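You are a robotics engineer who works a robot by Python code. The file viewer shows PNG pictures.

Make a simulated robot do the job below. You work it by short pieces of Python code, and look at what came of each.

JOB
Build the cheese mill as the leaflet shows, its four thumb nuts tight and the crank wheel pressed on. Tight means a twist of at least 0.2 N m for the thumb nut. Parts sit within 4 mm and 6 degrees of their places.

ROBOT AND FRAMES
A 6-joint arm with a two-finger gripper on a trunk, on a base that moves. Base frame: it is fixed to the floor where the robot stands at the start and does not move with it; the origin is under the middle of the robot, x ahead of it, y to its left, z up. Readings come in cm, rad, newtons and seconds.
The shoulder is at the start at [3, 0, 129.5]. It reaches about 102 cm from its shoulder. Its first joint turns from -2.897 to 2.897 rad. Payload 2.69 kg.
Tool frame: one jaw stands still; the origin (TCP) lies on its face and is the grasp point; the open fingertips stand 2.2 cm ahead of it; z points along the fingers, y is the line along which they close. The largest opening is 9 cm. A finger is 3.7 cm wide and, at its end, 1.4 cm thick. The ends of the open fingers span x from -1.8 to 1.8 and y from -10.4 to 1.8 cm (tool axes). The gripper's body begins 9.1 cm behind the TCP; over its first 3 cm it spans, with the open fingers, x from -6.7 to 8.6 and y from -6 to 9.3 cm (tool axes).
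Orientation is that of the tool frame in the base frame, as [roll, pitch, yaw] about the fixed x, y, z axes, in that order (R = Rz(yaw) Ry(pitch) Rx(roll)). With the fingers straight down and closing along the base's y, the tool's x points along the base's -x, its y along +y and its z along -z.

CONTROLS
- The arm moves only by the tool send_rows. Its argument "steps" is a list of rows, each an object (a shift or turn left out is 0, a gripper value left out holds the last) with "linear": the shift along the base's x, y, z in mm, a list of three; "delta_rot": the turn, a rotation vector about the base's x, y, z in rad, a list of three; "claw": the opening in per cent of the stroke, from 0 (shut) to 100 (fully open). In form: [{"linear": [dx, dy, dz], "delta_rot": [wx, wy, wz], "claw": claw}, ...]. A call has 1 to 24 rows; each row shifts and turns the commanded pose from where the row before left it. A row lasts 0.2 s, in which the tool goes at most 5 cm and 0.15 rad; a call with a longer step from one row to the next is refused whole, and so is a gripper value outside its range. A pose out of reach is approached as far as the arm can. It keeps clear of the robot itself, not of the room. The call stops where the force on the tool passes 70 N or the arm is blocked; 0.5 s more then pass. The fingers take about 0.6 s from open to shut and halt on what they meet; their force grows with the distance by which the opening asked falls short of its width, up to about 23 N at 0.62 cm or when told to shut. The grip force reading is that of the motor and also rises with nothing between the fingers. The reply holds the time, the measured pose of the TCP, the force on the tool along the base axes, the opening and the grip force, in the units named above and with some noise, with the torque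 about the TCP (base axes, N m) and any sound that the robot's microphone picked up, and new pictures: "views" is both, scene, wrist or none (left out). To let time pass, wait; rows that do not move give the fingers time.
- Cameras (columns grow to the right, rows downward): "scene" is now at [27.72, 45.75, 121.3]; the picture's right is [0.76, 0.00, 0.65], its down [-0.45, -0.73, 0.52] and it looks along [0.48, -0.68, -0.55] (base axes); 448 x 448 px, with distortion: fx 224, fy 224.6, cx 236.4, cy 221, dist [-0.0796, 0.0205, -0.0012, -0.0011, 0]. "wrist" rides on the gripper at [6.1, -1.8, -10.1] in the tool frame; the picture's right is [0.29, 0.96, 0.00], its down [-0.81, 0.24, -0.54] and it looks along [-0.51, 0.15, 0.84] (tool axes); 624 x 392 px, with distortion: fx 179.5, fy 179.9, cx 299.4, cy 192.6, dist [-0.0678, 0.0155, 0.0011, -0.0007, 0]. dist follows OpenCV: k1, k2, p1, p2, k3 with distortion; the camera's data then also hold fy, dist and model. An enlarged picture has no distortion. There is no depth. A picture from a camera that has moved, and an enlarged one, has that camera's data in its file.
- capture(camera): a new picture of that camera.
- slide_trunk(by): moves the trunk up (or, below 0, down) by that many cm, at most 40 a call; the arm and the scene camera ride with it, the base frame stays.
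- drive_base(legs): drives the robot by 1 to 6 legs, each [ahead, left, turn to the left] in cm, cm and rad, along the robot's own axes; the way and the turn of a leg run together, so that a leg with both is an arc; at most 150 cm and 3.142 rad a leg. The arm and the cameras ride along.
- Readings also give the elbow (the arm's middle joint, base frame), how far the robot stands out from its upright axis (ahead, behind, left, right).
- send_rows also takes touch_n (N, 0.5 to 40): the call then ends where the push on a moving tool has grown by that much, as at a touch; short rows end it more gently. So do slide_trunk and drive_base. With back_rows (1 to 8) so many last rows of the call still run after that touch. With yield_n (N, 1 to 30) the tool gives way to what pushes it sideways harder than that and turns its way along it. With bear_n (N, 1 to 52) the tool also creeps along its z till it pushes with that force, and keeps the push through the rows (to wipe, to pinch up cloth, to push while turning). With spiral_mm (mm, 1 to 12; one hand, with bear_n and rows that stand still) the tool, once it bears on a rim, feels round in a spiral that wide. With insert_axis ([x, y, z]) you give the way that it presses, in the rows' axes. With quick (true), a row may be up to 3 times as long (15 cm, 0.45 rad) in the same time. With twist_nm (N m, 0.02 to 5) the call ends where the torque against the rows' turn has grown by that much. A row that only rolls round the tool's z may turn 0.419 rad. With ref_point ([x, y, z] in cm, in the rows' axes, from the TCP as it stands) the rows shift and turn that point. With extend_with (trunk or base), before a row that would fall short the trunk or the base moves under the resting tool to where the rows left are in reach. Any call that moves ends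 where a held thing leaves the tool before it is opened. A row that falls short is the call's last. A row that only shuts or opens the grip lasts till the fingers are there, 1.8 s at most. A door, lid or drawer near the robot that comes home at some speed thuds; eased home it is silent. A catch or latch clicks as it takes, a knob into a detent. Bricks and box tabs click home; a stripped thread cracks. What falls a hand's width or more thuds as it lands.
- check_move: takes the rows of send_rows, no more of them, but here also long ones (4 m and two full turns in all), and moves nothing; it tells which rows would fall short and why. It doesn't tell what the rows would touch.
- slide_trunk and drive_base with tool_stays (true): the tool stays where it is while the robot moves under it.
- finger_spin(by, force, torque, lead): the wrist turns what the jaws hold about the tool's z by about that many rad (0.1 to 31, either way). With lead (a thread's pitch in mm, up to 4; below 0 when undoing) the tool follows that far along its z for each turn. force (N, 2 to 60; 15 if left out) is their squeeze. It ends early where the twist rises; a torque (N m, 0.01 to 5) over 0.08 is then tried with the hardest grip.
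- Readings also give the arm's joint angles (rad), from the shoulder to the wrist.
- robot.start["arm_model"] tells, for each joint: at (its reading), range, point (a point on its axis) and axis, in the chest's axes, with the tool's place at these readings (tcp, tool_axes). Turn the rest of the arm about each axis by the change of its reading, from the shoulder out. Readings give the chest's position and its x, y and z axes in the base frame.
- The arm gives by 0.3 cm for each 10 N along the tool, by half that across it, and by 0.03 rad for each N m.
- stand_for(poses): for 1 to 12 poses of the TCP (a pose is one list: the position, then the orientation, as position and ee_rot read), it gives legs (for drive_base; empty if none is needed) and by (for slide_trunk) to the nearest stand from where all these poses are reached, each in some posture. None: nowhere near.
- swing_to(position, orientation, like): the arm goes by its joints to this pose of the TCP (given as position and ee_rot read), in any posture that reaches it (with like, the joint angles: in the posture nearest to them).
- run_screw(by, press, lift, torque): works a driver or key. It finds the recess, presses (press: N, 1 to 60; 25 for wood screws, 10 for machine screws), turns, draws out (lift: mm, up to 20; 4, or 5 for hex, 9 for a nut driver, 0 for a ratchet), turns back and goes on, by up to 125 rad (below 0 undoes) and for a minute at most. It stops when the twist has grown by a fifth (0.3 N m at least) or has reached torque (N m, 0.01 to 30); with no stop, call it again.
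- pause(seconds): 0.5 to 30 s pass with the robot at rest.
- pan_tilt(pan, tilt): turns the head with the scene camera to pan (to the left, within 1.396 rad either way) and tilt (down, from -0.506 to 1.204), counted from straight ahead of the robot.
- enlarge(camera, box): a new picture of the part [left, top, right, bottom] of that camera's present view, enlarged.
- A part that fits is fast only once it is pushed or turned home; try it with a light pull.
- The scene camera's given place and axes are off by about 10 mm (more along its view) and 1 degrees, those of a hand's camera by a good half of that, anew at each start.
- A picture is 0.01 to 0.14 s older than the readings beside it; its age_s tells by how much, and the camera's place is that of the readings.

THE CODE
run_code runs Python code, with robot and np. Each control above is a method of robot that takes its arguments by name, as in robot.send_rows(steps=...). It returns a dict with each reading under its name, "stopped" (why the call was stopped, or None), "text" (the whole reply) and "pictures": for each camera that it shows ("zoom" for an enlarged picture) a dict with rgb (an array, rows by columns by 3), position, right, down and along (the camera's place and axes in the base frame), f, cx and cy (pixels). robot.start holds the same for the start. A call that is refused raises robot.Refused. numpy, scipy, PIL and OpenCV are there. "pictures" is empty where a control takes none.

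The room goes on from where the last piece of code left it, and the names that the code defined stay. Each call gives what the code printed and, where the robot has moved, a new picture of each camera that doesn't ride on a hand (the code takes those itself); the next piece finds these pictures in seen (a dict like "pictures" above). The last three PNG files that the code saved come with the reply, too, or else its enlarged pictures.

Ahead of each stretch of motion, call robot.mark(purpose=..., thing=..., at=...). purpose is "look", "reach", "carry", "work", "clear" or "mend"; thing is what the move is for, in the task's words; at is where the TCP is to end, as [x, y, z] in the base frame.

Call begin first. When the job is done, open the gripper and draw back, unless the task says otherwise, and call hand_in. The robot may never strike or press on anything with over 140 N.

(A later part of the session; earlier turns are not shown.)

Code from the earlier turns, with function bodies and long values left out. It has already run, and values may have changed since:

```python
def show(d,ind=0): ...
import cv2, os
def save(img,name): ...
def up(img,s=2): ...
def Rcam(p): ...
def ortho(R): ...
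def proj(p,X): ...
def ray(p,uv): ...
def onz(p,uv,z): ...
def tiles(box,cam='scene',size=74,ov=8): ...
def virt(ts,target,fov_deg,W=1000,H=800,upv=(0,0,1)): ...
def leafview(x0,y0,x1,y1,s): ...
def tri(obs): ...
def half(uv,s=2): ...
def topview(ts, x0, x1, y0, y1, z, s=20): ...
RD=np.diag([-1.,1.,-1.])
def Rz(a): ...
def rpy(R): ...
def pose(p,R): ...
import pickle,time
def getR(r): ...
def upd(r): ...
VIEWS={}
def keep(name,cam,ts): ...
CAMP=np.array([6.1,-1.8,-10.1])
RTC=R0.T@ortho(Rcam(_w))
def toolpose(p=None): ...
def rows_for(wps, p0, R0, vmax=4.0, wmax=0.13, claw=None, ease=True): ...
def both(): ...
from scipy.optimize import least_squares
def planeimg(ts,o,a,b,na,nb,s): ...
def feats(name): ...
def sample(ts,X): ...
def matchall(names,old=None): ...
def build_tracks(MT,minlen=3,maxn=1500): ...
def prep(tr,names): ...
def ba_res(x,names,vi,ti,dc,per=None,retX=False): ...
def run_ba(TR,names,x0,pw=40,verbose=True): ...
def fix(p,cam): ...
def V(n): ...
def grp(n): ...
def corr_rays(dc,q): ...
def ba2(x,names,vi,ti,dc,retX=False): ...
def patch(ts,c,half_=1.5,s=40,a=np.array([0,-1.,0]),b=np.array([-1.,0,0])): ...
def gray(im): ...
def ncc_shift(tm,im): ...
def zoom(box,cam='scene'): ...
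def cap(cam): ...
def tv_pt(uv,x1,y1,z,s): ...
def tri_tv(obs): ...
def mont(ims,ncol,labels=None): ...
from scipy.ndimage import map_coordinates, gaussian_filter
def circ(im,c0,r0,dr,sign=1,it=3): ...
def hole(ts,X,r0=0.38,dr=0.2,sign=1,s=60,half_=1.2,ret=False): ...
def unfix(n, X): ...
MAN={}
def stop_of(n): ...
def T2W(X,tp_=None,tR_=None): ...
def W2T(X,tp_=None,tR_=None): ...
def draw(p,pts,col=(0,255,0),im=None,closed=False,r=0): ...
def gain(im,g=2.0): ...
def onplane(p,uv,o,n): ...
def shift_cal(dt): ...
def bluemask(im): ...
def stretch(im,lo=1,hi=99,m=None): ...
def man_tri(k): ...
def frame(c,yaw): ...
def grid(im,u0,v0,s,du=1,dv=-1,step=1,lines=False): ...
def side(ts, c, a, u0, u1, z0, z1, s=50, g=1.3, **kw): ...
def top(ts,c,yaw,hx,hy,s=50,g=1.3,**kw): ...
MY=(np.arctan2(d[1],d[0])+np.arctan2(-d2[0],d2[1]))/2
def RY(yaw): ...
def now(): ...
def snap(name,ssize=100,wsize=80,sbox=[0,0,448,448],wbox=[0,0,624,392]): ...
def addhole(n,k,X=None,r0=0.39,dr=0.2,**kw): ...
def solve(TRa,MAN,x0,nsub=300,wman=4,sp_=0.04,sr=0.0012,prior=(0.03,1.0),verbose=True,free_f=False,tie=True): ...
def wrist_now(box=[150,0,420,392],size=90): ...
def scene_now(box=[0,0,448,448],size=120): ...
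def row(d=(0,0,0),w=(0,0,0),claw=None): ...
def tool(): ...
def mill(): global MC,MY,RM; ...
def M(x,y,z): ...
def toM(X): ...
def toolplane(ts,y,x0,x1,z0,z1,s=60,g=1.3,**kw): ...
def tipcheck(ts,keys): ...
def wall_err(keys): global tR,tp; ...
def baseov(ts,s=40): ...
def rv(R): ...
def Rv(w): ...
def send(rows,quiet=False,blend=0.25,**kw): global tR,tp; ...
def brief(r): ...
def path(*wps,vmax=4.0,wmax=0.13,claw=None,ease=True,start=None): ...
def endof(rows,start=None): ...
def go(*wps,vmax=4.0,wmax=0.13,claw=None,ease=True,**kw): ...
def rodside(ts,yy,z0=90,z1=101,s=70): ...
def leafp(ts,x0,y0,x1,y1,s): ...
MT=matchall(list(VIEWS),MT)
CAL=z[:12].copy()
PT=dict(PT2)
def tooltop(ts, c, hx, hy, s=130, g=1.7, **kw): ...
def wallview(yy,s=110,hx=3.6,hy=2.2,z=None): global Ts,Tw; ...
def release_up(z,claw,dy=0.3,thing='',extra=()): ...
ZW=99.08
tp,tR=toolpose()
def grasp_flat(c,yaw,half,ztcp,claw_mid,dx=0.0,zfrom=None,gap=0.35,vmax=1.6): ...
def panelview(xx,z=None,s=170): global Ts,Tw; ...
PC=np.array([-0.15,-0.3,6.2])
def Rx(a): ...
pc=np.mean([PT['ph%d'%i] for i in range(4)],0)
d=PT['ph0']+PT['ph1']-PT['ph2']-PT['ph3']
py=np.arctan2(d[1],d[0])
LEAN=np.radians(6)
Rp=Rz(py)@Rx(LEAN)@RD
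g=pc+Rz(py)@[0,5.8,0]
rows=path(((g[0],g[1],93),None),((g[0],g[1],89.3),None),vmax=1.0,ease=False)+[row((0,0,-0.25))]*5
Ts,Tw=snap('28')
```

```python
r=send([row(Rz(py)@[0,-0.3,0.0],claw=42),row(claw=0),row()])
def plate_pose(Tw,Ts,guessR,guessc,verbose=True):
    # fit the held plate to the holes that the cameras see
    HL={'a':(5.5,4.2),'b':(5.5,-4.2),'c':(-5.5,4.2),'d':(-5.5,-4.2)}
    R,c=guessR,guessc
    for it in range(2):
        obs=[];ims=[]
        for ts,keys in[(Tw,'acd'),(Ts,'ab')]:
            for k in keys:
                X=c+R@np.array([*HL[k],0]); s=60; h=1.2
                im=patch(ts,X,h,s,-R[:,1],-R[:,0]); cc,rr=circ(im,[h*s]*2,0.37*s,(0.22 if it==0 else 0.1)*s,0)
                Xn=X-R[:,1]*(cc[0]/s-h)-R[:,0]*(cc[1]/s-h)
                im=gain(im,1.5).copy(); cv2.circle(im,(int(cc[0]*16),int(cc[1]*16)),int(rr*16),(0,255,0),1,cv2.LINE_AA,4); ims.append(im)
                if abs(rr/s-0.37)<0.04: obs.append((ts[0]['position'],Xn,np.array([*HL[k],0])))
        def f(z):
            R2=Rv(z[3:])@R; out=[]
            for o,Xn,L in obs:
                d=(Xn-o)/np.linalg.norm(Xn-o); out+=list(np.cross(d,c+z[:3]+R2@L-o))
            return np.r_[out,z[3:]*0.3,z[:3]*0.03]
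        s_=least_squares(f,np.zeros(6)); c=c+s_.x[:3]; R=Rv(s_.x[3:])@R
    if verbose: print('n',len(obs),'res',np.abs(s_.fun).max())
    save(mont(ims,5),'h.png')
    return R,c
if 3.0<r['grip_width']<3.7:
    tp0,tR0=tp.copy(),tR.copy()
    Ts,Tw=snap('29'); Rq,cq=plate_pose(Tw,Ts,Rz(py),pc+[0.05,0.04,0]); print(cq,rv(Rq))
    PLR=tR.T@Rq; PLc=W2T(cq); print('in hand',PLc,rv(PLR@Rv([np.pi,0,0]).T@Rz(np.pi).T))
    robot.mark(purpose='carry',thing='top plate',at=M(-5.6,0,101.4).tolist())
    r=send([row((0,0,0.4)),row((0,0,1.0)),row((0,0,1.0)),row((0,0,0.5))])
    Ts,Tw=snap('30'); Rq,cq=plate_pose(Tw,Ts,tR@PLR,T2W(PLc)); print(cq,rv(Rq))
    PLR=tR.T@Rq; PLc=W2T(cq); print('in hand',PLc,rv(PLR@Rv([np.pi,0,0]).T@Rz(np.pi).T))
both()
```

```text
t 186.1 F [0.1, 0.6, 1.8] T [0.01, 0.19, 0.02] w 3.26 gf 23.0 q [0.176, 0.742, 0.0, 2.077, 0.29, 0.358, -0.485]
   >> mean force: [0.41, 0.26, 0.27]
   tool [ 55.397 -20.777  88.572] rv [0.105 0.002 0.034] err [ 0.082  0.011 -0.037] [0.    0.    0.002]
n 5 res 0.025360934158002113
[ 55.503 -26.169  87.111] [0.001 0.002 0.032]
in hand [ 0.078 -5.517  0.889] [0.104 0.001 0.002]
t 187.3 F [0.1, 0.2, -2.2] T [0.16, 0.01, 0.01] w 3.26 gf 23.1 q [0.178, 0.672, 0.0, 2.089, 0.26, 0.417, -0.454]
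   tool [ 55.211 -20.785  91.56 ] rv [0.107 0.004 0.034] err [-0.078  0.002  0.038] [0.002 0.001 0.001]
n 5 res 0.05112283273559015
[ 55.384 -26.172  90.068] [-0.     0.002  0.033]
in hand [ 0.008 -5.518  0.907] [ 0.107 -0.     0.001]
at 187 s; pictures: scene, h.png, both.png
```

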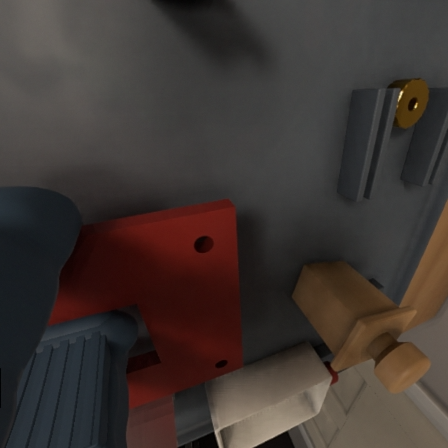

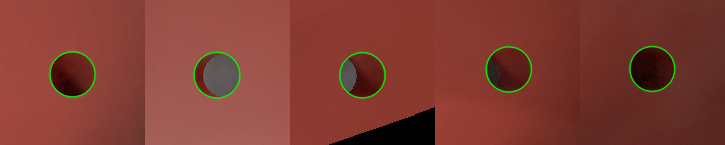

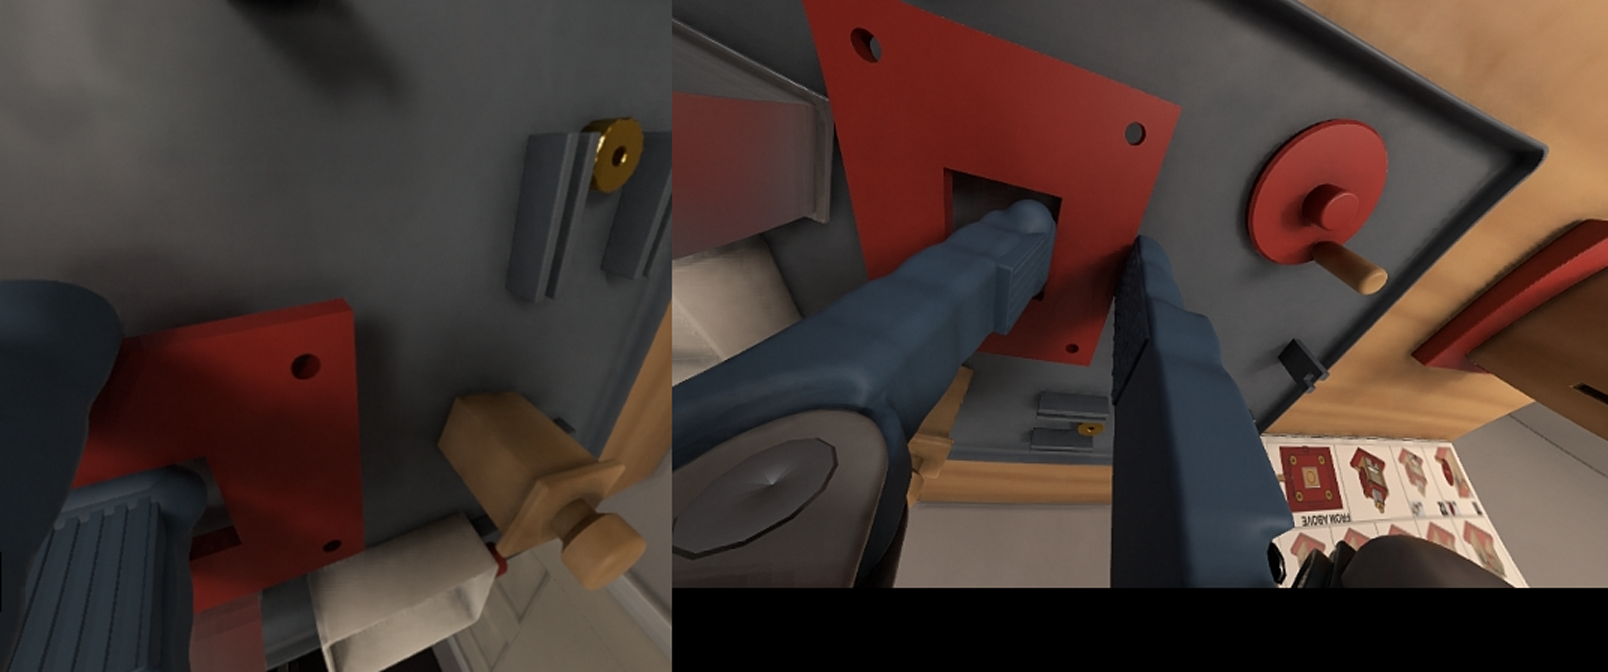

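```python
def plate_tool(c,yaw):
    R=Rz(yaw)@PLR.T; return np.asarray(c,float)-R@PLc,R
Y2=MY+np.pi/2
r=go(plate_tool((55.4,-25,95),py),plate_tool((55,-14,100),py+0.6),plate_tool(M(1,-17,103.6),Y2),plate_tool(M(0,-1.5,104),Y2),plate_tool(M(0,0,103.4),Y2),vmax=3.0,wmax=0.11,quiet=True)
r=go(plate_tool(M(0,0,101.95),Y2),vmax=0.6)
Ts,Tw=snap('31'); Rq,cq=plate_pose(Tw,Ts,tR@PLR,T2W(PLc)); print(toM(cq),rv(Rq@Rz(Y2).T))
PLR=tR.T@Rq; PLc=W2T(cq); print('in hand',PLc,rv(PLR@Rv([np.pi,0,0]).T@Rz(np.pi).T))
both()
def holeview(z=100.76,s=200):
    ims=[]
    for ts,k in[(Tw,(-4.2,-5.5)),(Tw,(4.2,-5.5)),(Ts,(-4.2,5.5)),(Ts,(4.2,5.5))]:
        ims.append(top(ts,M(*k,z),MY,1,1,s,g=1.4,step=0.25)); print(toM(ts[0]['position'])-[*k,z])
    save(np.hstack(ims),'b.png')
holeview()
```

```text
t 194.5 F [0.0, -0.4, -3.0] T [-0.03, 0.13, -0.02] w 3.26 gf 22.5 q [-0.784, 0.545, 0.0, 1.85, 0.096, 0.826, -0.923]
   tool [ 45.041  22.348 103.463] rv [0.085 0.086 1.636] err [0.039 0.089 0.015] [ 0.003  0.001 -0.002]
n 5 res 0.025199115652652204
[  0.048   0.09  101.96 ] [-0.003  0.004 -0.002]
in hand [ 0.026 -5.508  0.916] [0.104 0.006 0.001]
[ 1.819 -0.168 11.985]
[-6.581 -0.168 11.985]
[-4.685 -1.     8.087]
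[-13.085  -1.      8.087]
at 194 s; pictures: scene, h.png, both.png, b.png
```

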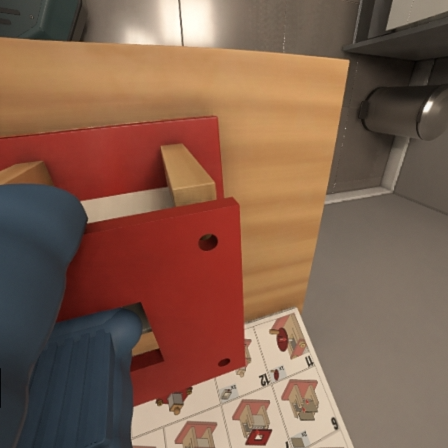

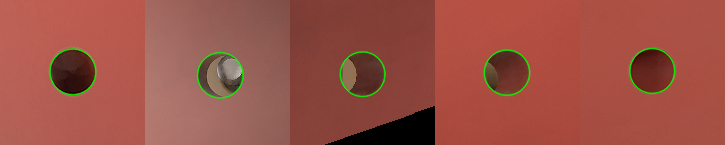

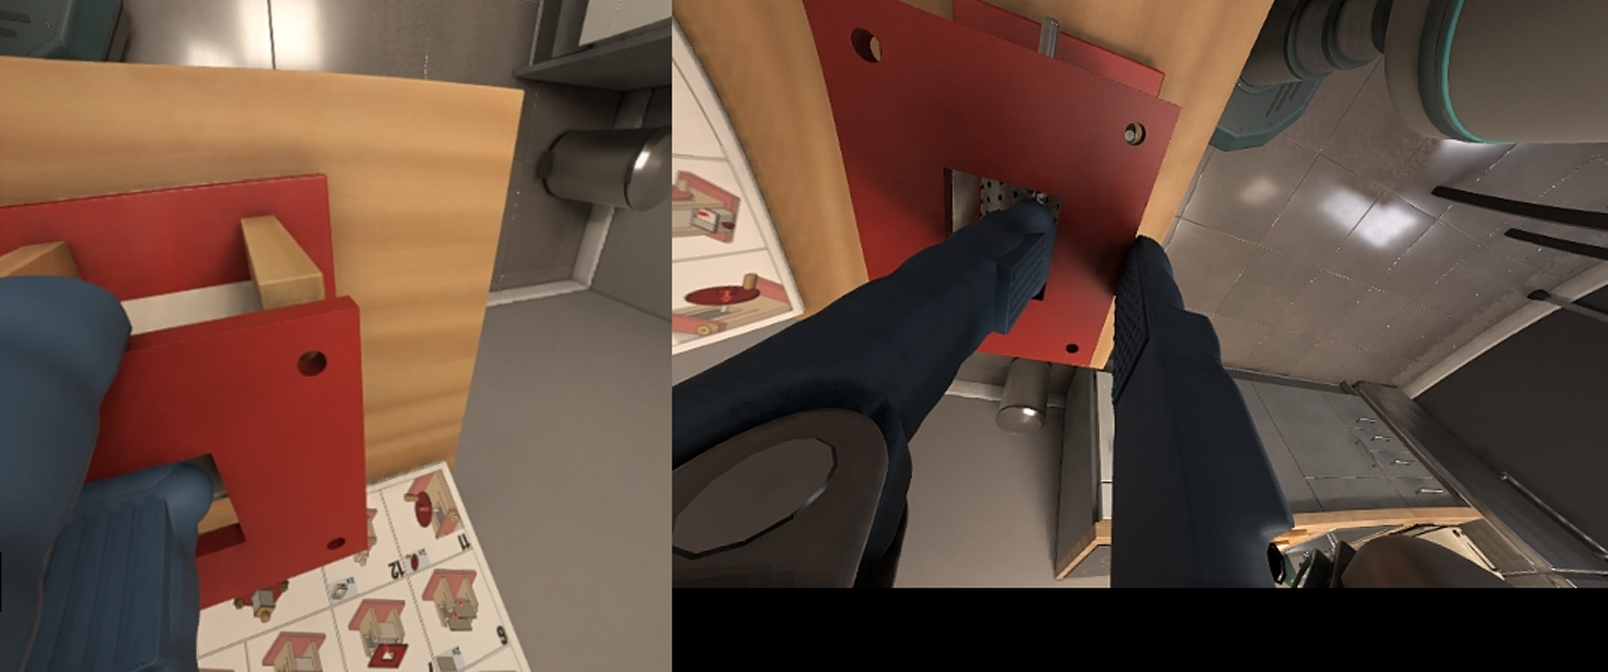

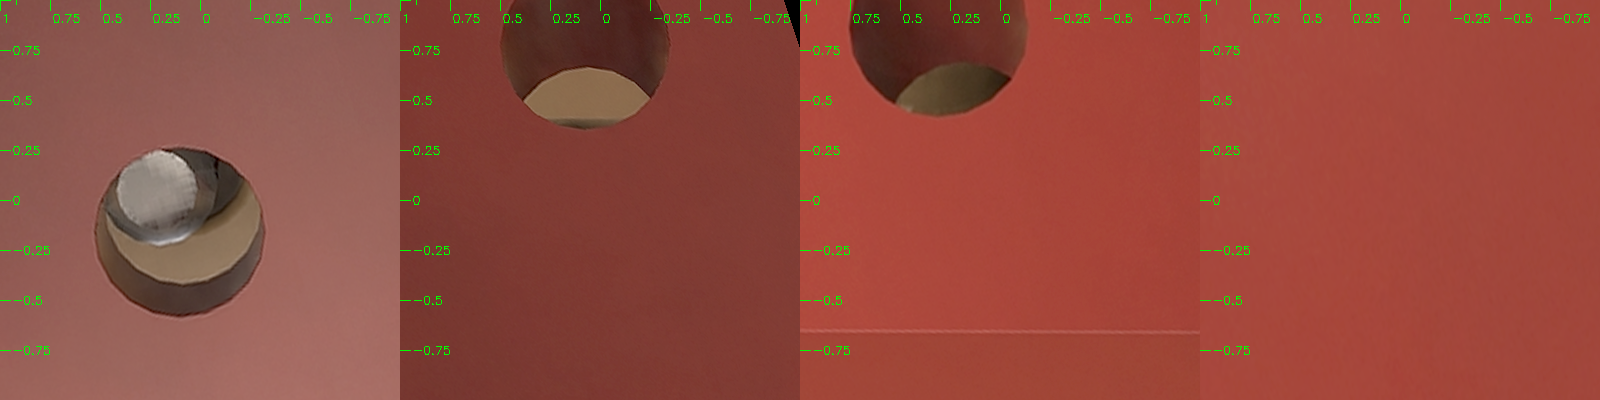

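```python
r=send([row(RM@[0.02,0.11,-0.25]),row()],quiet=True); print(toM(T2W(PLc)))
Tw=wrist_now([260,50,360,130],size=70); save(top(Tw,M(-4.2,-5.5,100.76),MY,1,1,250,g=1.4,step=0.25),'b.png'); print(toM(Tw[0]['position'])-[-4.2,-5.5,100.76])
```

```text
[  0.081   0.204 101.585]
[ 1.847 -0.059 11.605]
at 195 s; pictures: scene, b.png
```

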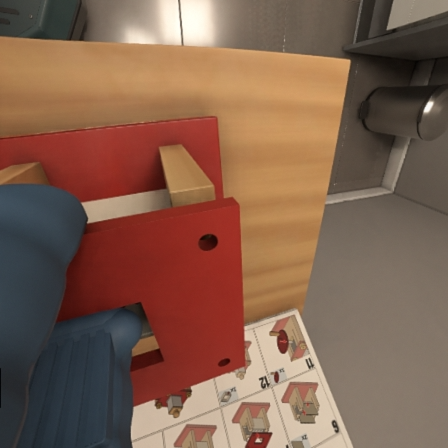

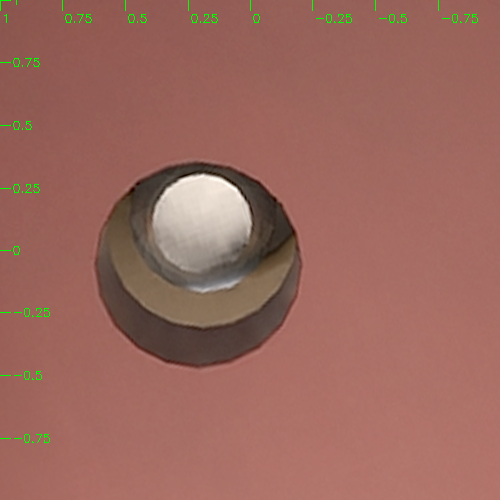

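```python
r=send([row((0,0,-0.3))]*7,touch_n=5); print(toM(T2W(PLc)))
Ts,Tw=snap('32'); Rq,cq=plate_pose(Tw,Ts,tR@PLR,T2W(PLc)); print(toM(cq),rv(Rq@Rz(Y2).T)); both()
```

```text
t 197.3 F [1.5, 0.9, -1.9] T [-0.04, 0.09, 0.02] w 3.26 gf 23.3 q [-0.787, 0.578, 0.0, 1.857, 0.096, 0.785, -0.923]
   >> stopped in row 7: the force on the tool changed by as much as was asked; the commanded pose now lies on the row's line, as far along as the tool got
   tool [ 44.979  22.421 101.484] rv [0.081 0.084 1.637] err [-0.048  0.028  0.   ] [ 0.    -0.003 -0.001]
[-0.004  0.169 99.998]
n 1 res 0.0007776053787171388
[ 0.005  0.195 99.998] [-0.004  0.    -0.001]
at 197 s; pictures: scene, h.png, both.png
```

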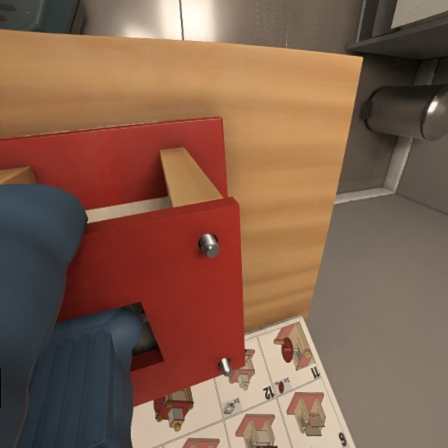

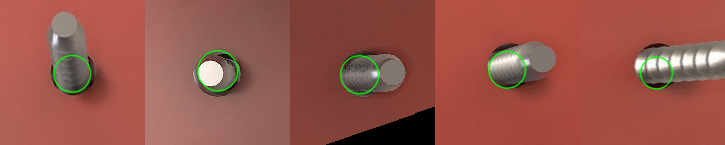

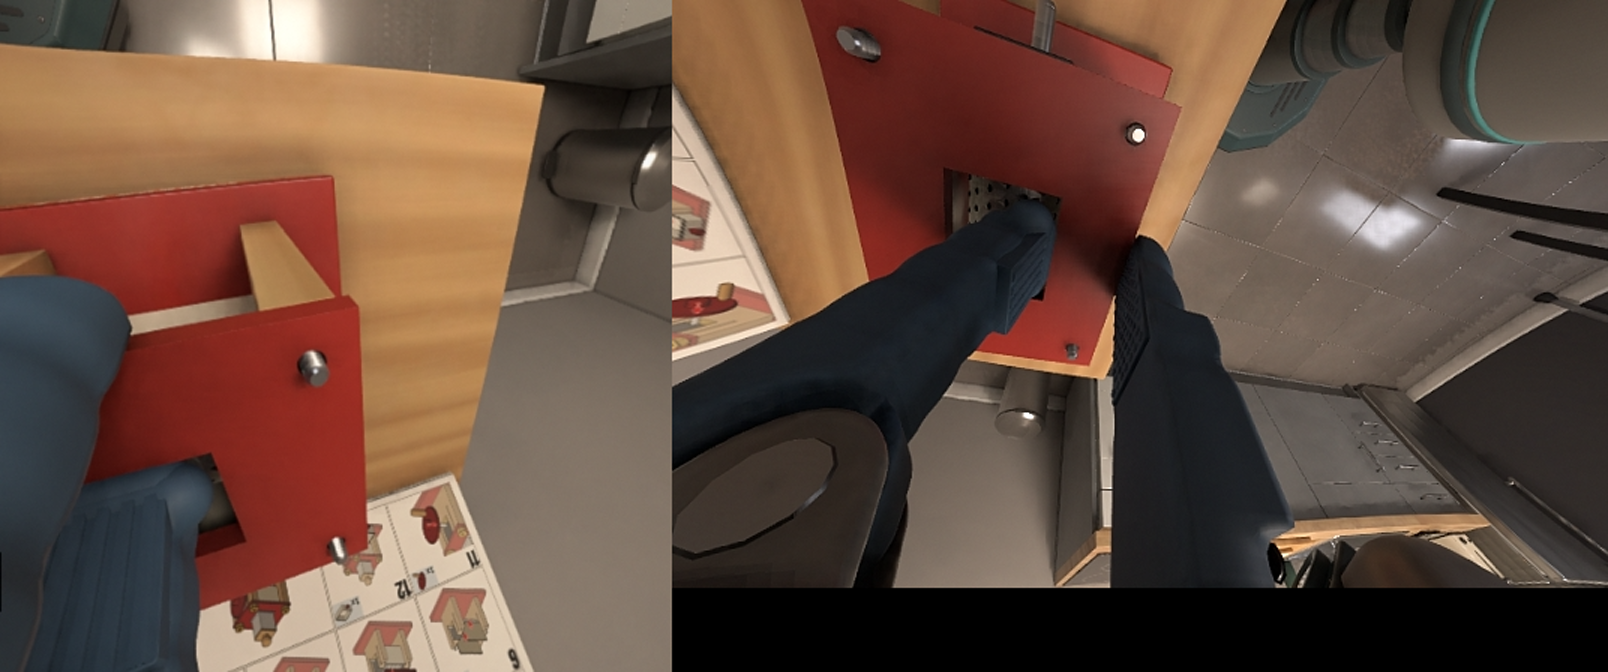

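```python
ims=[top(V('s19'),(46,-30.1,87.55),0,4,4,55,g=1.6),top(V('w21'),(46,-30.1,87.55),0,4,4,55,g=1.6) if False else top(V('w13'),(46,-30.1,87.55),0,4,4,55,g=1.6),top(V('s25'),(74,-16,87.55),0,4,4,55,g=1.6),top(V('w8'),(74,-16,87.55),0,4,4,55,g=1.6)]
save(mont(ims,4,['s19','w13','s25','w8']),'a.png')
ims=[top(V(n),(76,-39,87.55),0,6,8,40,g=1.8) for n in['s10','s13','w8','s8']]
save(mont(ims,2,['s10','s13','w8','s8']),'b.png')
ts=V('s17'); X=M(-4.2+0.08,5.5+0.2,0); d=ts[0]['position']-X; d[2]=0; d/=np.linalg.norm(d); a=np.cross([0,0,1],d)
ts2=V('w14'); X2=M(-4.2,5.5,0); d2=ts2[0]['position']-X2; d2[2]=0; d2/=np.linalg.norm(d2); a2=np.cross([0,0,1],d2)
ts3=V('s15'); X3=M(4.2,-5.5,0); ts3=V('w15'); d3=ts3[0]['position']-X3; d3[2]=0; d3/=np.linalg.norm(d3); a3=np.cross([0,0,1],d3)
save(np.hstack([side(ts,X+0.29*d,a,-0.7,0.7,98.8,101.2,300,step=0.2),side(ts2,X2+0.29*d2,a2,-0.7,0.7,98.8,101.2,300,step=0.2),side(ts3,X3+0.29*d3,a3,-0.7,0.7,98.8,101.2,300,step=0.2)]),'t.png')
```

```text
at 197 s; pictures: a.png, b.png, t.png
```

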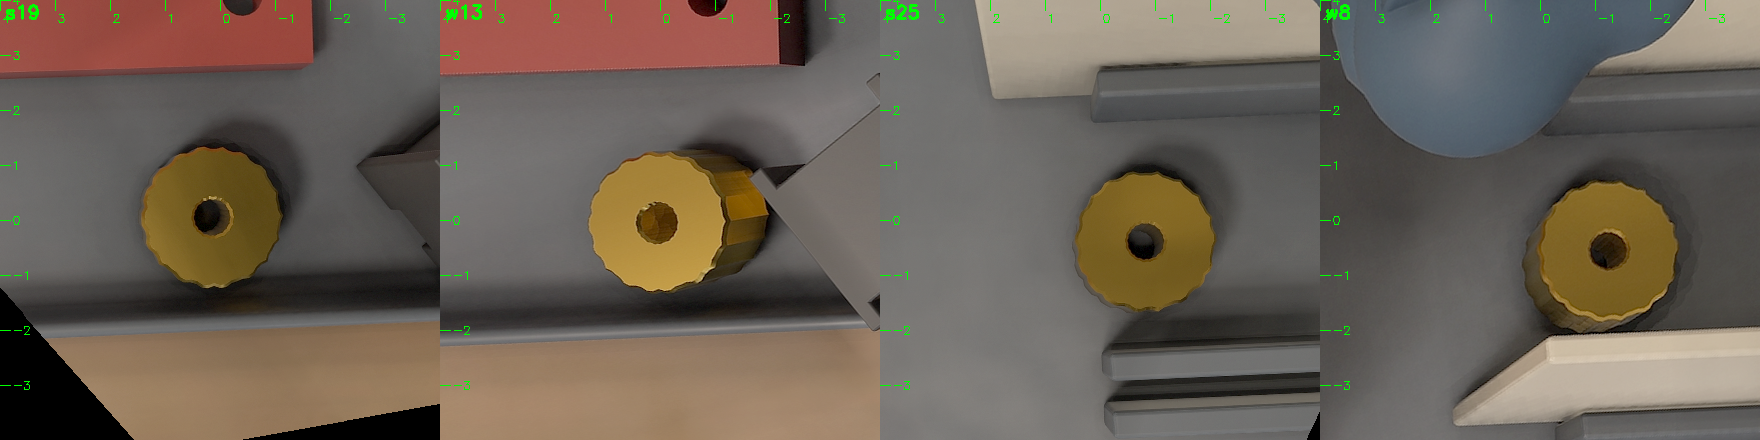

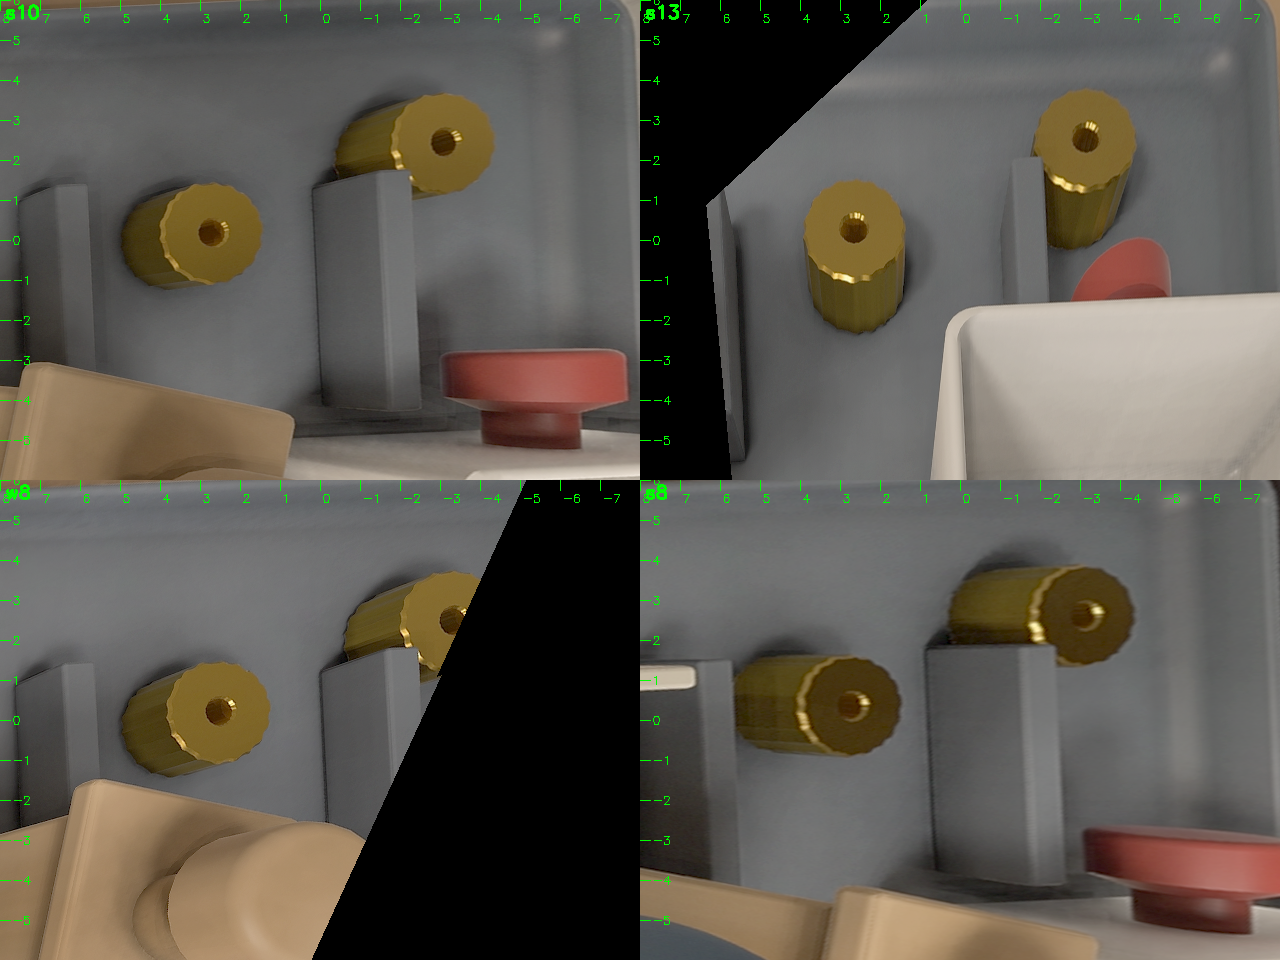

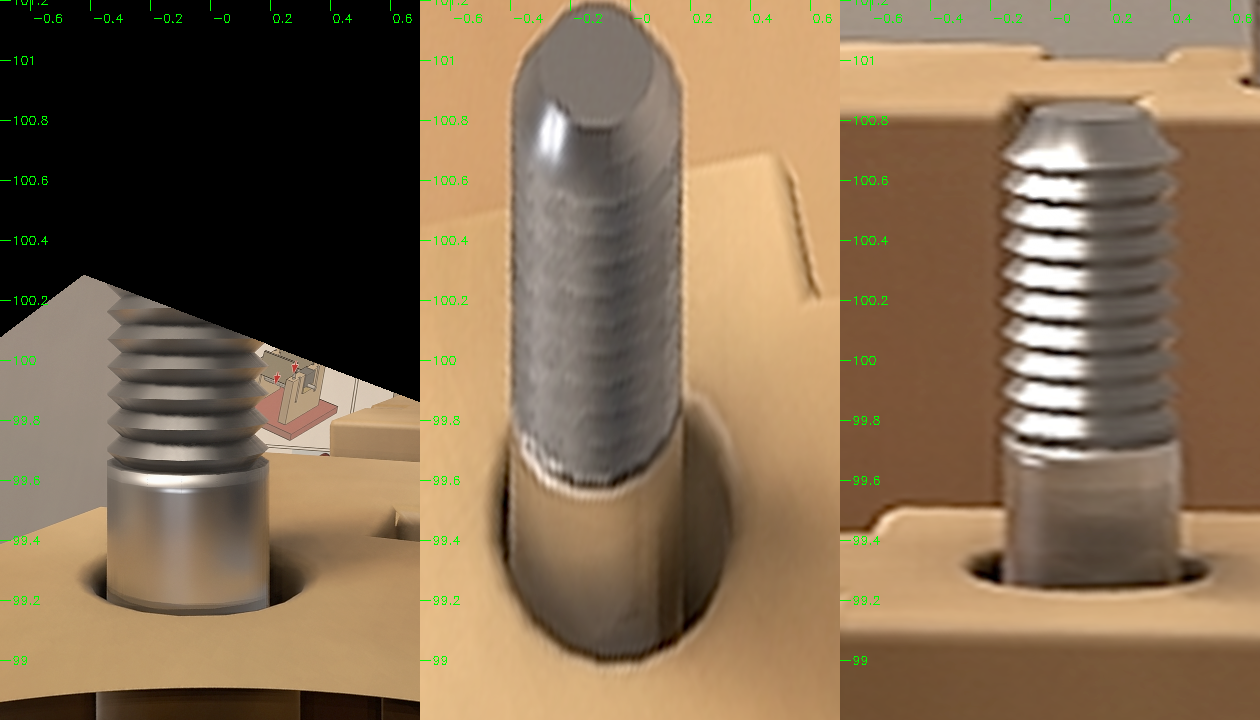

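```python
cand=[]
for n in VIEWS:
    if int(n[1:])<6: continue
    ts=V(n)
    for k in['FL','FR','BL','BR']:
        X=PT['tip'+k]; dd=X-ts[0]['position']; dist=np.linalg.norm(dd)
        if dist>21 or -dd[2]/dist<0.5: continue
        im=patch(ts,X,0.6,130)
        if (im.sum(-1)==0).mean()>0.05: continue
        c=im[60:97,60:97].reshape(-1,3).astype(float).mean(0)
        if c[2]-c[0]>6 or c[0]>1.55*c[2]: continue
        cand.append((n,k,im))
ims=[]
for n,k,im in cand:
    im=gain(im,1.3).copy(); cv2.drawMarker(im,(78,78),(0,255,0),cv2.MARKER_CROSS,8,1); ims.append(im)
print(len(cand)); save(mont(ims,10,[str(i)+' '+n+k for i,(n,k,_) in enumerate(cand)]),'t.png')
```

```text
46
at 197 s; pictures: t.png
```

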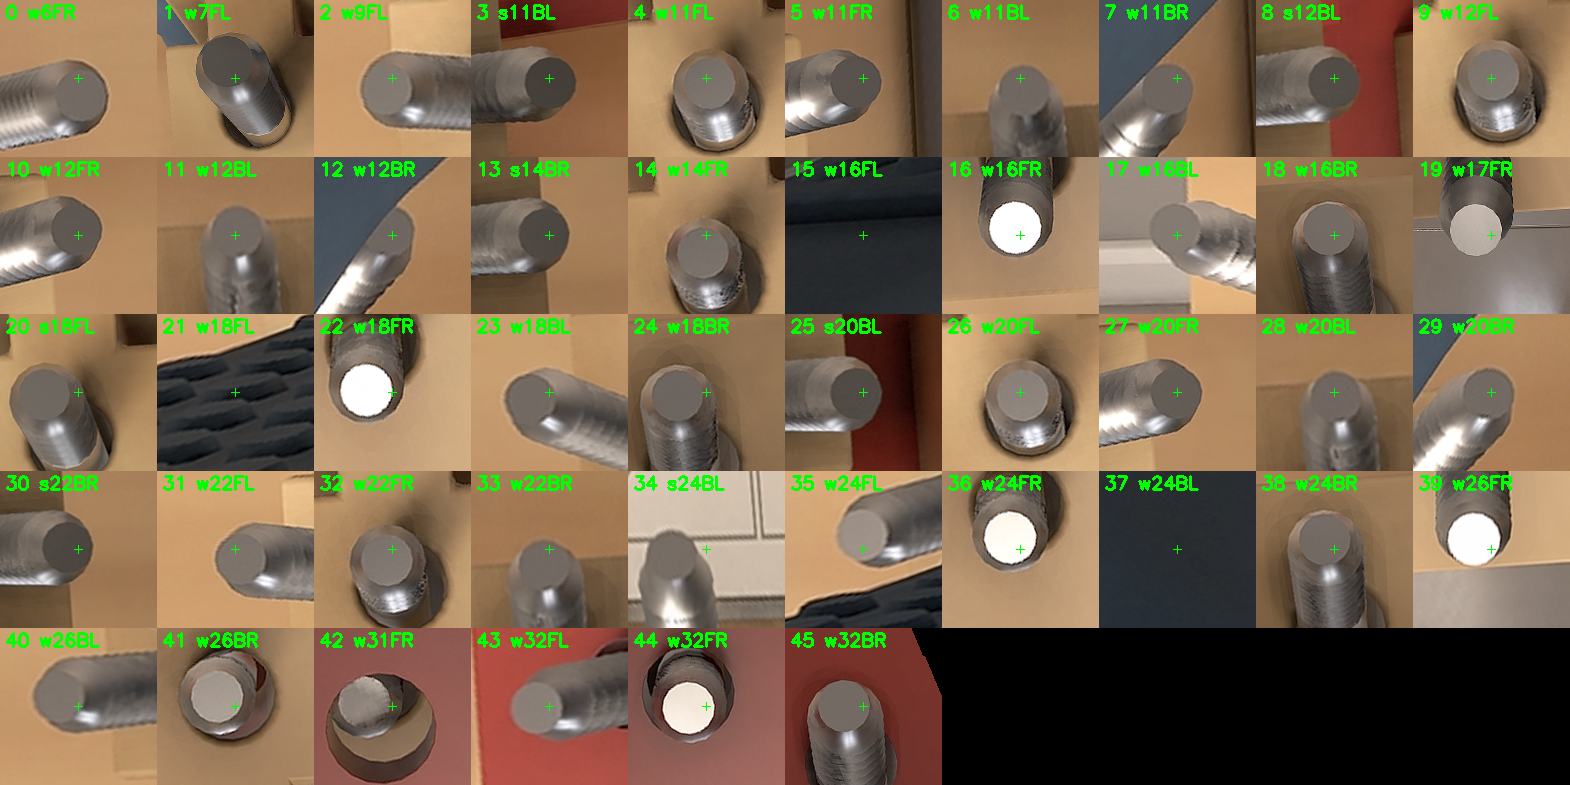

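```python
def disc(im,R,rng=42):
    g=np.stack([gaussian_filter(im[...,c].astype(np.float32),1.2) for c in range(3)],-1)
    gy,gx=np.gradient(g,axis=(0,1)); mag=np.sqrt((gx**2+gy**2).sum(-1))
    th=np.linspace(0,2*np.pi,60,endpoint=False); c0=(im.shape[0]-1)/2
    cx,cy=np.meshgrid(np.arange(-rng,rng+1,1.0)+c0,np.arange(-rng,rng+1,1.0)+c0); sc=np.zeros(cx.shape)
    for t in th:
        px,py_=cx+R*np.cos(t),cy+R*np.sin(t)
        rad=np.sqrt(sum((map_coordinates(gx[...,c],[py_,px],order=1)*np.cos(t)+map_coordinates(gy[...,c],[py_,px],order=1)*np.sin(t))**2 for c in range(3)))
        sc+=np.log(1+rad)/60
    k=np.zeros((2*int(R)+1,)*2,np.float32); cv2.circle(k,(int(R),int(R)),int(R-4),1,-1); k/=k.sum()
    inn=cv2.filter2D(np.log(1+mag),-1,k); sc-=2.0*map_coordinates(inn,[cy,cx],order=1)
    i,j=np.unravel_index(sc.argmax(),sc.shape); return np.array([cx[i,j],cy[i,j]]),sc.max()
ims=[];lab=[];NEW=[]
for i,(n,k,im) in enumerate(cand):
    if i in(15,21,37,7,12): continue
    c,s_=disc(im,25.5); im2=gain(im,1.3).copy(); cv2.circle(im2,(int(c[0]),int(c[1])),25,(0,255,0),1); ims.append(im2); lab.append(str(i)+' '+n+k)
    NEW.append((i,n,k,PT['tip'+k]+np.array([-(c[1]-78),-(c[0]-78),0])/130))
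save(mont(ims,10,lab),'t.png')
t=time.time()
for n in ['s11','w11','s12','w14','s14','s15','s16','w16','s18','w18','s20','w20','s22','w22','w23','s24','w24','s26','w26','w27','w13','s31','w31']: feats(n)
MT=matchall(list(VIEWS),MT); TRall=build_tracks(MT); print(len(TRall),time.time()-t)
```

```text
3494 61.24503302574158
at 197 s; pictures: t.png
```

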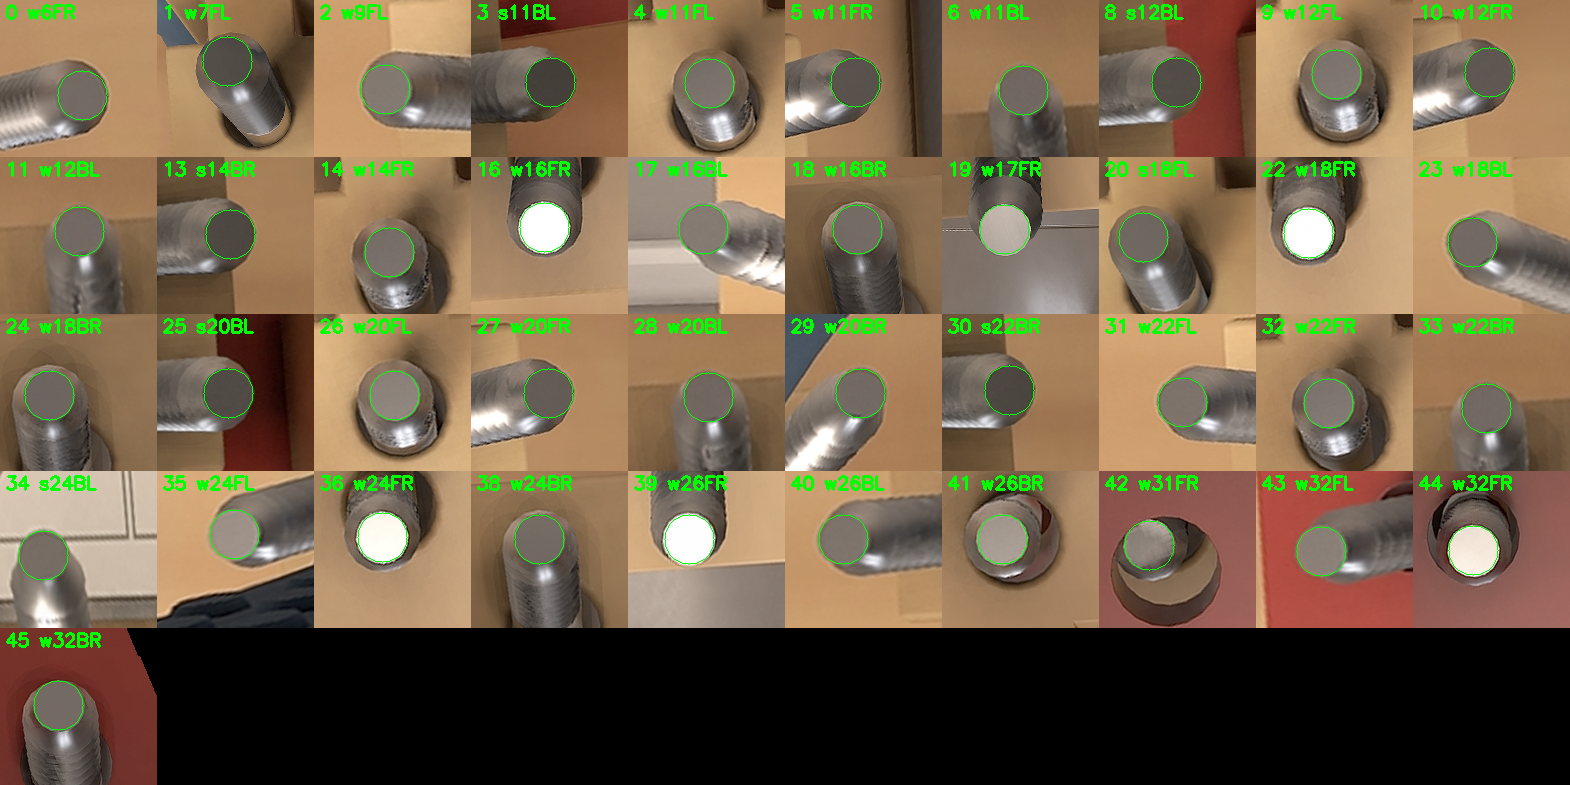

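```python
for i,n,k,X in NEW: MAN['tip'+k][n]=unfix(n,X)
ims=[];lab=[]
for n,ks in dict(w27=[0,2,3],s27=[0,1],w28=[0,2,3],s28=[0,1],s19=[0,1,2,3],w13=[0,2,3],w23=[0,1,2,3],w25=[0,1,2,3],s21=[1,3]).items():
    for k in ks:
        Xn,r_,im=hole(V(n),PT['ph%d'%k],0.37,0.22,ret=True)
        if abs(r_-0.37)<0.025: MAN['ph%d'%k][n]=unfix(n,Xn); ims.append(im); lab.append(n)
save(mont(ims,10,lab),'h.png')
t=time.time()
z,PT2=solve(TRall,MAN,CAL,nsub=220,sp_=0.07,sr=0.003,prior=(0.3,1.0))
for k in PT2: print(k,PT2[k],PT2[k]-PT[k])
print('wrist in tool',CAMP+RTC@z[:3],'was',CAMP+RTC@CAL[:3],time.time()-t)
Rs=toolpose(VIEWS['w4']['ts'][0])[1].T@ortho(Rcam(VIEWS['s4']['ts'][0])); print('scene shift in tool',Rs@(z[6:9]-CAL[6:9]), np.degrees(RTC@(z[3:6]-CAL[3:6])),np.degrees(Rs@(z[9:12]-CAL[9:12])))
```

```text
W [-0.128  0.163  0.291] [-0.099  0.437 -0.226] S [ 0.415 -0.535  1.892] [ 0.601 -0.79   0.109] early [ 0.213 -0.06   0.023] [ 0.13   2.022 -0.236] med 0.5 man 0.5 5.92
 stop 0 [-0.076  0.034  0.101] [-1.85   0.121  0.768]
 stop 1 [-0.094 -0.016  0.092] [-1.062 -0.609  1.628]
 stop 10 [-0.113  0.057 -0.137] [-5.727  1.743 -0.494]
 stop 11 [-0.022  0.025  0.047] [ 2.066  0.642 -0.078]
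 stop 12 [-0.041  0.059  0.06 ] [-2.789  4.065  1.477]
 stop 13 [ 0.045  0.095 -0.123] [-0.089  1.367  0.969]
 stop 14 [-0.003 -0.122 -0.004] [ 5.491 -1.473  0.394]
 stop 15 [ 0.025 -0.022 -0.016] [ 0.779  1.902 -1.884]
 stop 16 [0.004 0.104 0.032] [ 2.145  3.278 -2.802]
 stop 17 [-0.009  0.036  0.006] [ 0.259  0.121 -0.24 ]
 stop 18 [ 0.085 -0.086  0.087] [4.213 3.819 0.36 ]
 stop 19 [0.054 0.022 0.01 ] [-2.602  1.549  0.352]
 stop 2 [-0.009 -0.011 -0.048] [-2.664 -0.186  1.084]
 stop 20 [-0.023  0.022  0.102] [ 0.09   2.584 -0.093]
 stop 21 [ 0.022 -0.001 -0.012] [-0.114 -0.734  1.649]
 stop 22 [-0.006 -0.146  0.041] [ 6.019 -1.483  0.343]
 stop 23 [-0.035  0.001 -0.042] [-1.28   1.524  1.286]
 stop 24 [-0.016  0.01   0.082] [ 6.073  3.169 -2.102]
 stop 25 [-0.124 -0.033  0.009] [ 3.376 -2.761 -3.783]
 stop 26 [0.016 0.02  0.009] [ 1.251  1.667 -1.092]
 stop 27 [-0.068  0.044 -0.081] [-3.406 -4.173 -0.925]
 stop 28 [-0.011  0.023 -0.026] [-2.439  7.31   1.012]
 stop 31 [-0.033 -0.059  0.014] [1.245 1.46  0.896]
 stop 32 [ 0.012 -0.02   0.011] [ 4.421  2.74  -2.244]
 stop 4 [ 0.08  -0.098 -0.013] [1.071 3.768 1.101]
 stop 5 [ 0.038 -0.103 -0.13 ] [ 0.3   -0.717  2.452]
 stop 6 [0.132 0.069 0.007] [-2.767  3.903 -1.063]
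 stop 7 [-0.12   0.054 -0.23 ] [-3.873 -5.224  0.724]
 stop 8 [0.11  0.089 0.086] [-2.158  7.405 -0.692]
 stop 9 [ 0.182 -0.048  0.067] [-2.542  7.25   1.556]
wh0 [76.794 -1.531 98.026] [-0.034  0.121  0.263]
wh1 [68.367 -1.9   98.083] [-0.033  0.102  0.277]
wh2 [77.124 -8.523 98.019] [-0.032  0.117  0.265]
wh3 [68.67  -8.89  98.077] [-0.032  0.111  0.29 ]
ph0 [ 60.743 -21.778  87.46 ] [-0.089  0.163  0.321]
ph1 [ 61.006 -30.129  87.489] [-0.063  0.163  0.298]
ph2 [ 49.787 -22.118  87.524] [-0.052  0.177  0.386]
ph3 [ 50.054 -30.487  87.509] [-0.047  0.138  0.341]
tipBL [ 54.057  28.538 101.092] [-0.121  0.169  0.354]
tipBR [ 54.863  17.508 101.063] [-0.057  0.12   0.307]
tipFL [ 45.694  27.944 101.135] [-0.117  0.15   0.377]
tipFR [ 46.437  16.94  101.117] [-0.118  0.115  0.338]
wrist in tool [ 5.782 -1.839 -9.941] was [ 5.748 -1.937 -9.565] 21.19136071205139
scene shift in tool [ 0.043  0.16  -0.383] [-0.167  0.069 -0.039] [-0.147  0.122  0.014]
at 197 s; pictures: h.png
```

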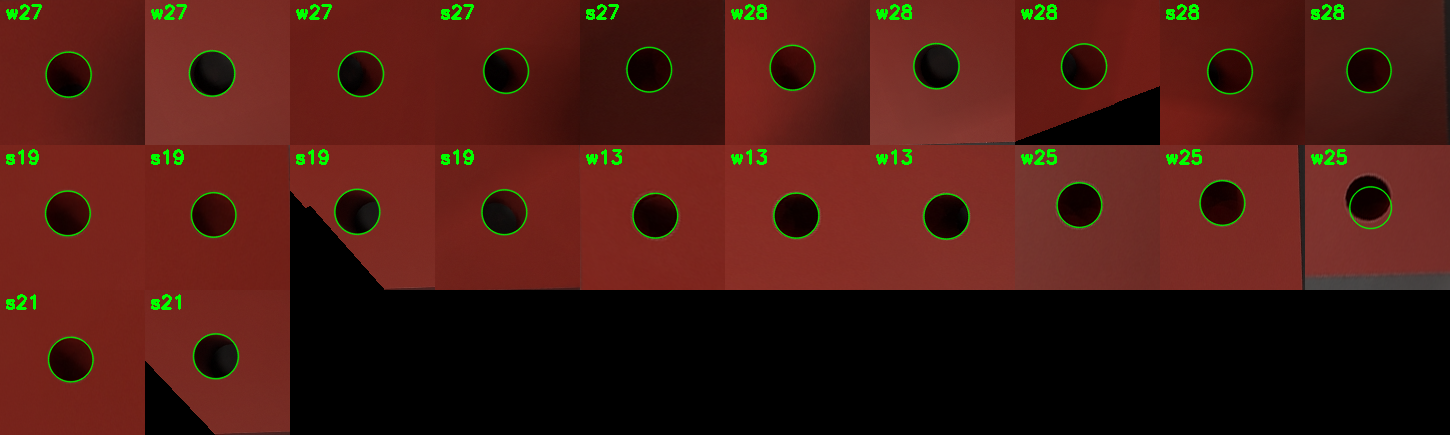

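```python
import inspect
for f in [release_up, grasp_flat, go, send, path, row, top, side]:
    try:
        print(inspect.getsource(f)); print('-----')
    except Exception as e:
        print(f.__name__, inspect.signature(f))
print(list(VIEWS.keys()))
print(CAL)
both()
```

```text
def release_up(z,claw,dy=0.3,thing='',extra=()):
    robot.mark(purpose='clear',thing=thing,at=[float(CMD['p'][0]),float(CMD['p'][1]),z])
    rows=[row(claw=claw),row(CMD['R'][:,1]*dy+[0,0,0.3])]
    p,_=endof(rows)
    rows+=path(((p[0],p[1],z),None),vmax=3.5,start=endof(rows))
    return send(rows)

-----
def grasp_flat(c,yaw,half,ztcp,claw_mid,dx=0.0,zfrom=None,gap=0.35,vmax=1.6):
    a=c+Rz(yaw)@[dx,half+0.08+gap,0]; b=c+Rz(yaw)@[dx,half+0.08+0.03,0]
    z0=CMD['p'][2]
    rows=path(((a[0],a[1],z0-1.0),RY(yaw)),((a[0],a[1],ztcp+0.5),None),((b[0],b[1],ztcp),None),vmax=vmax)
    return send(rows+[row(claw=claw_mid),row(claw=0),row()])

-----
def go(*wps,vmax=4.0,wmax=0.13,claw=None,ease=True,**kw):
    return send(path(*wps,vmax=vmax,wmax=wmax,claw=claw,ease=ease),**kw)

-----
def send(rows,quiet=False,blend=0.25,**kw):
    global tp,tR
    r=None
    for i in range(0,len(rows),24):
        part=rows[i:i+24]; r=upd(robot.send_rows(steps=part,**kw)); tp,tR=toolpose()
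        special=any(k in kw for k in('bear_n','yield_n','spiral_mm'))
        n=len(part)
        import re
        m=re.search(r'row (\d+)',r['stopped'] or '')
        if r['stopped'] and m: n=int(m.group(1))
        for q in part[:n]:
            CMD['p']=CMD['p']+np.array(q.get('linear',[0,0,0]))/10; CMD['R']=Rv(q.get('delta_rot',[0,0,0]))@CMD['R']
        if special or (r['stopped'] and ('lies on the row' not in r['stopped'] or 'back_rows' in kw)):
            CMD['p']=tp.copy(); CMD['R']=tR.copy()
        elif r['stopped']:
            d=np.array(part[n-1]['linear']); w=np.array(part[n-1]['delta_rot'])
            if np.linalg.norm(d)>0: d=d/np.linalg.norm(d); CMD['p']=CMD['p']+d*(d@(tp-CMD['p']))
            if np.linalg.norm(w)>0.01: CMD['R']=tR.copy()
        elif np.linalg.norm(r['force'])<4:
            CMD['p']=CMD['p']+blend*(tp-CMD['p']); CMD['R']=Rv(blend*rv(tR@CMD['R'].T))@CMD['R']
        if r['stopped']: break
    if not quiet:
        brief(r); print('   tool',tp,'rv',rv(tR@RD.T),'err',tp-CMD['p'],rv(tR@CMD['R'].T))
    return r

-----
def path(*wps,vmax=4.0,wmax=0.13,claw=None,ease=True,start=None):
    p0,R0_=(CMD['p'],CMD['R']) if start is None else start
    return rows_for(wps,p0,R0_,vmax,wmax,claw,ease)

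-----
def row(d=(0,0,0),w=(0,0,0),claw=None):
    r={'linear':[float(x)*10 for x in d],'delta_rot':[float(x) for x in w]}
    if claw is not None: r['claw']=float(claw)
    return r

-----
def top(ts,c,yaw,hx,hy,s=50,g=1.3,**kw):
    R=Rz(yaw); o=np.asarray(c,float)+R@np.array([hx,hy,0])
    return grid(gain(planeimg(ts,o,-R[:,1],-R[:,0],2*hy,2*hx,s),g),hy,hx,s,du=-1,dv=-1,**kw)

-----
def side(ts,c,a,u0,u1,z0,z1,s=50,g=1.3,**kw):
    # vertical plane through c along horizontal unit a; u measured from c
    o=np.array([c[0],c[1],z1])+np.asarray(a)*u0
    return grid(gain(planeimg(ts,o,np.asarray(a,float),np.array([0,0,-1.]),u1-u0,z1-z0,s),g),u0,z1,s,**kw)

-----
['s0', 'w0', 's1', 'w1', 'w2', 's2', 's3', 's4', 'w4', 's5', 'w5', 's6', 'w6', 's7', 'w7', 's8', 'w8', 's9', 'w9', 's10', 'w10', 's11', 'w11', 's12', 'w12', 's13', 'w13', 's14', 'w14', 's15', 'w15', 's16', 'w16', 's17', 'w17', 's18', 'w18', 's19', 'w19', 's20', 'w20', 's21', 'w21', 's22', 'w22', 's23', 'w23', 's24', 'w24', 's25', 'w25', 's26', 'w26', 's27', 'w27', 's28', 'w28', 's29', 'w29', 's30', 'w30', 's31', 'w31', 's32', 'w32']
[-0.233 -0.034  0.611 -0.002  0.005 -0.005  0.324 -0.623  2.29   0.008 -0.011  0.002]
at 197 s; pictures: both.png
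```

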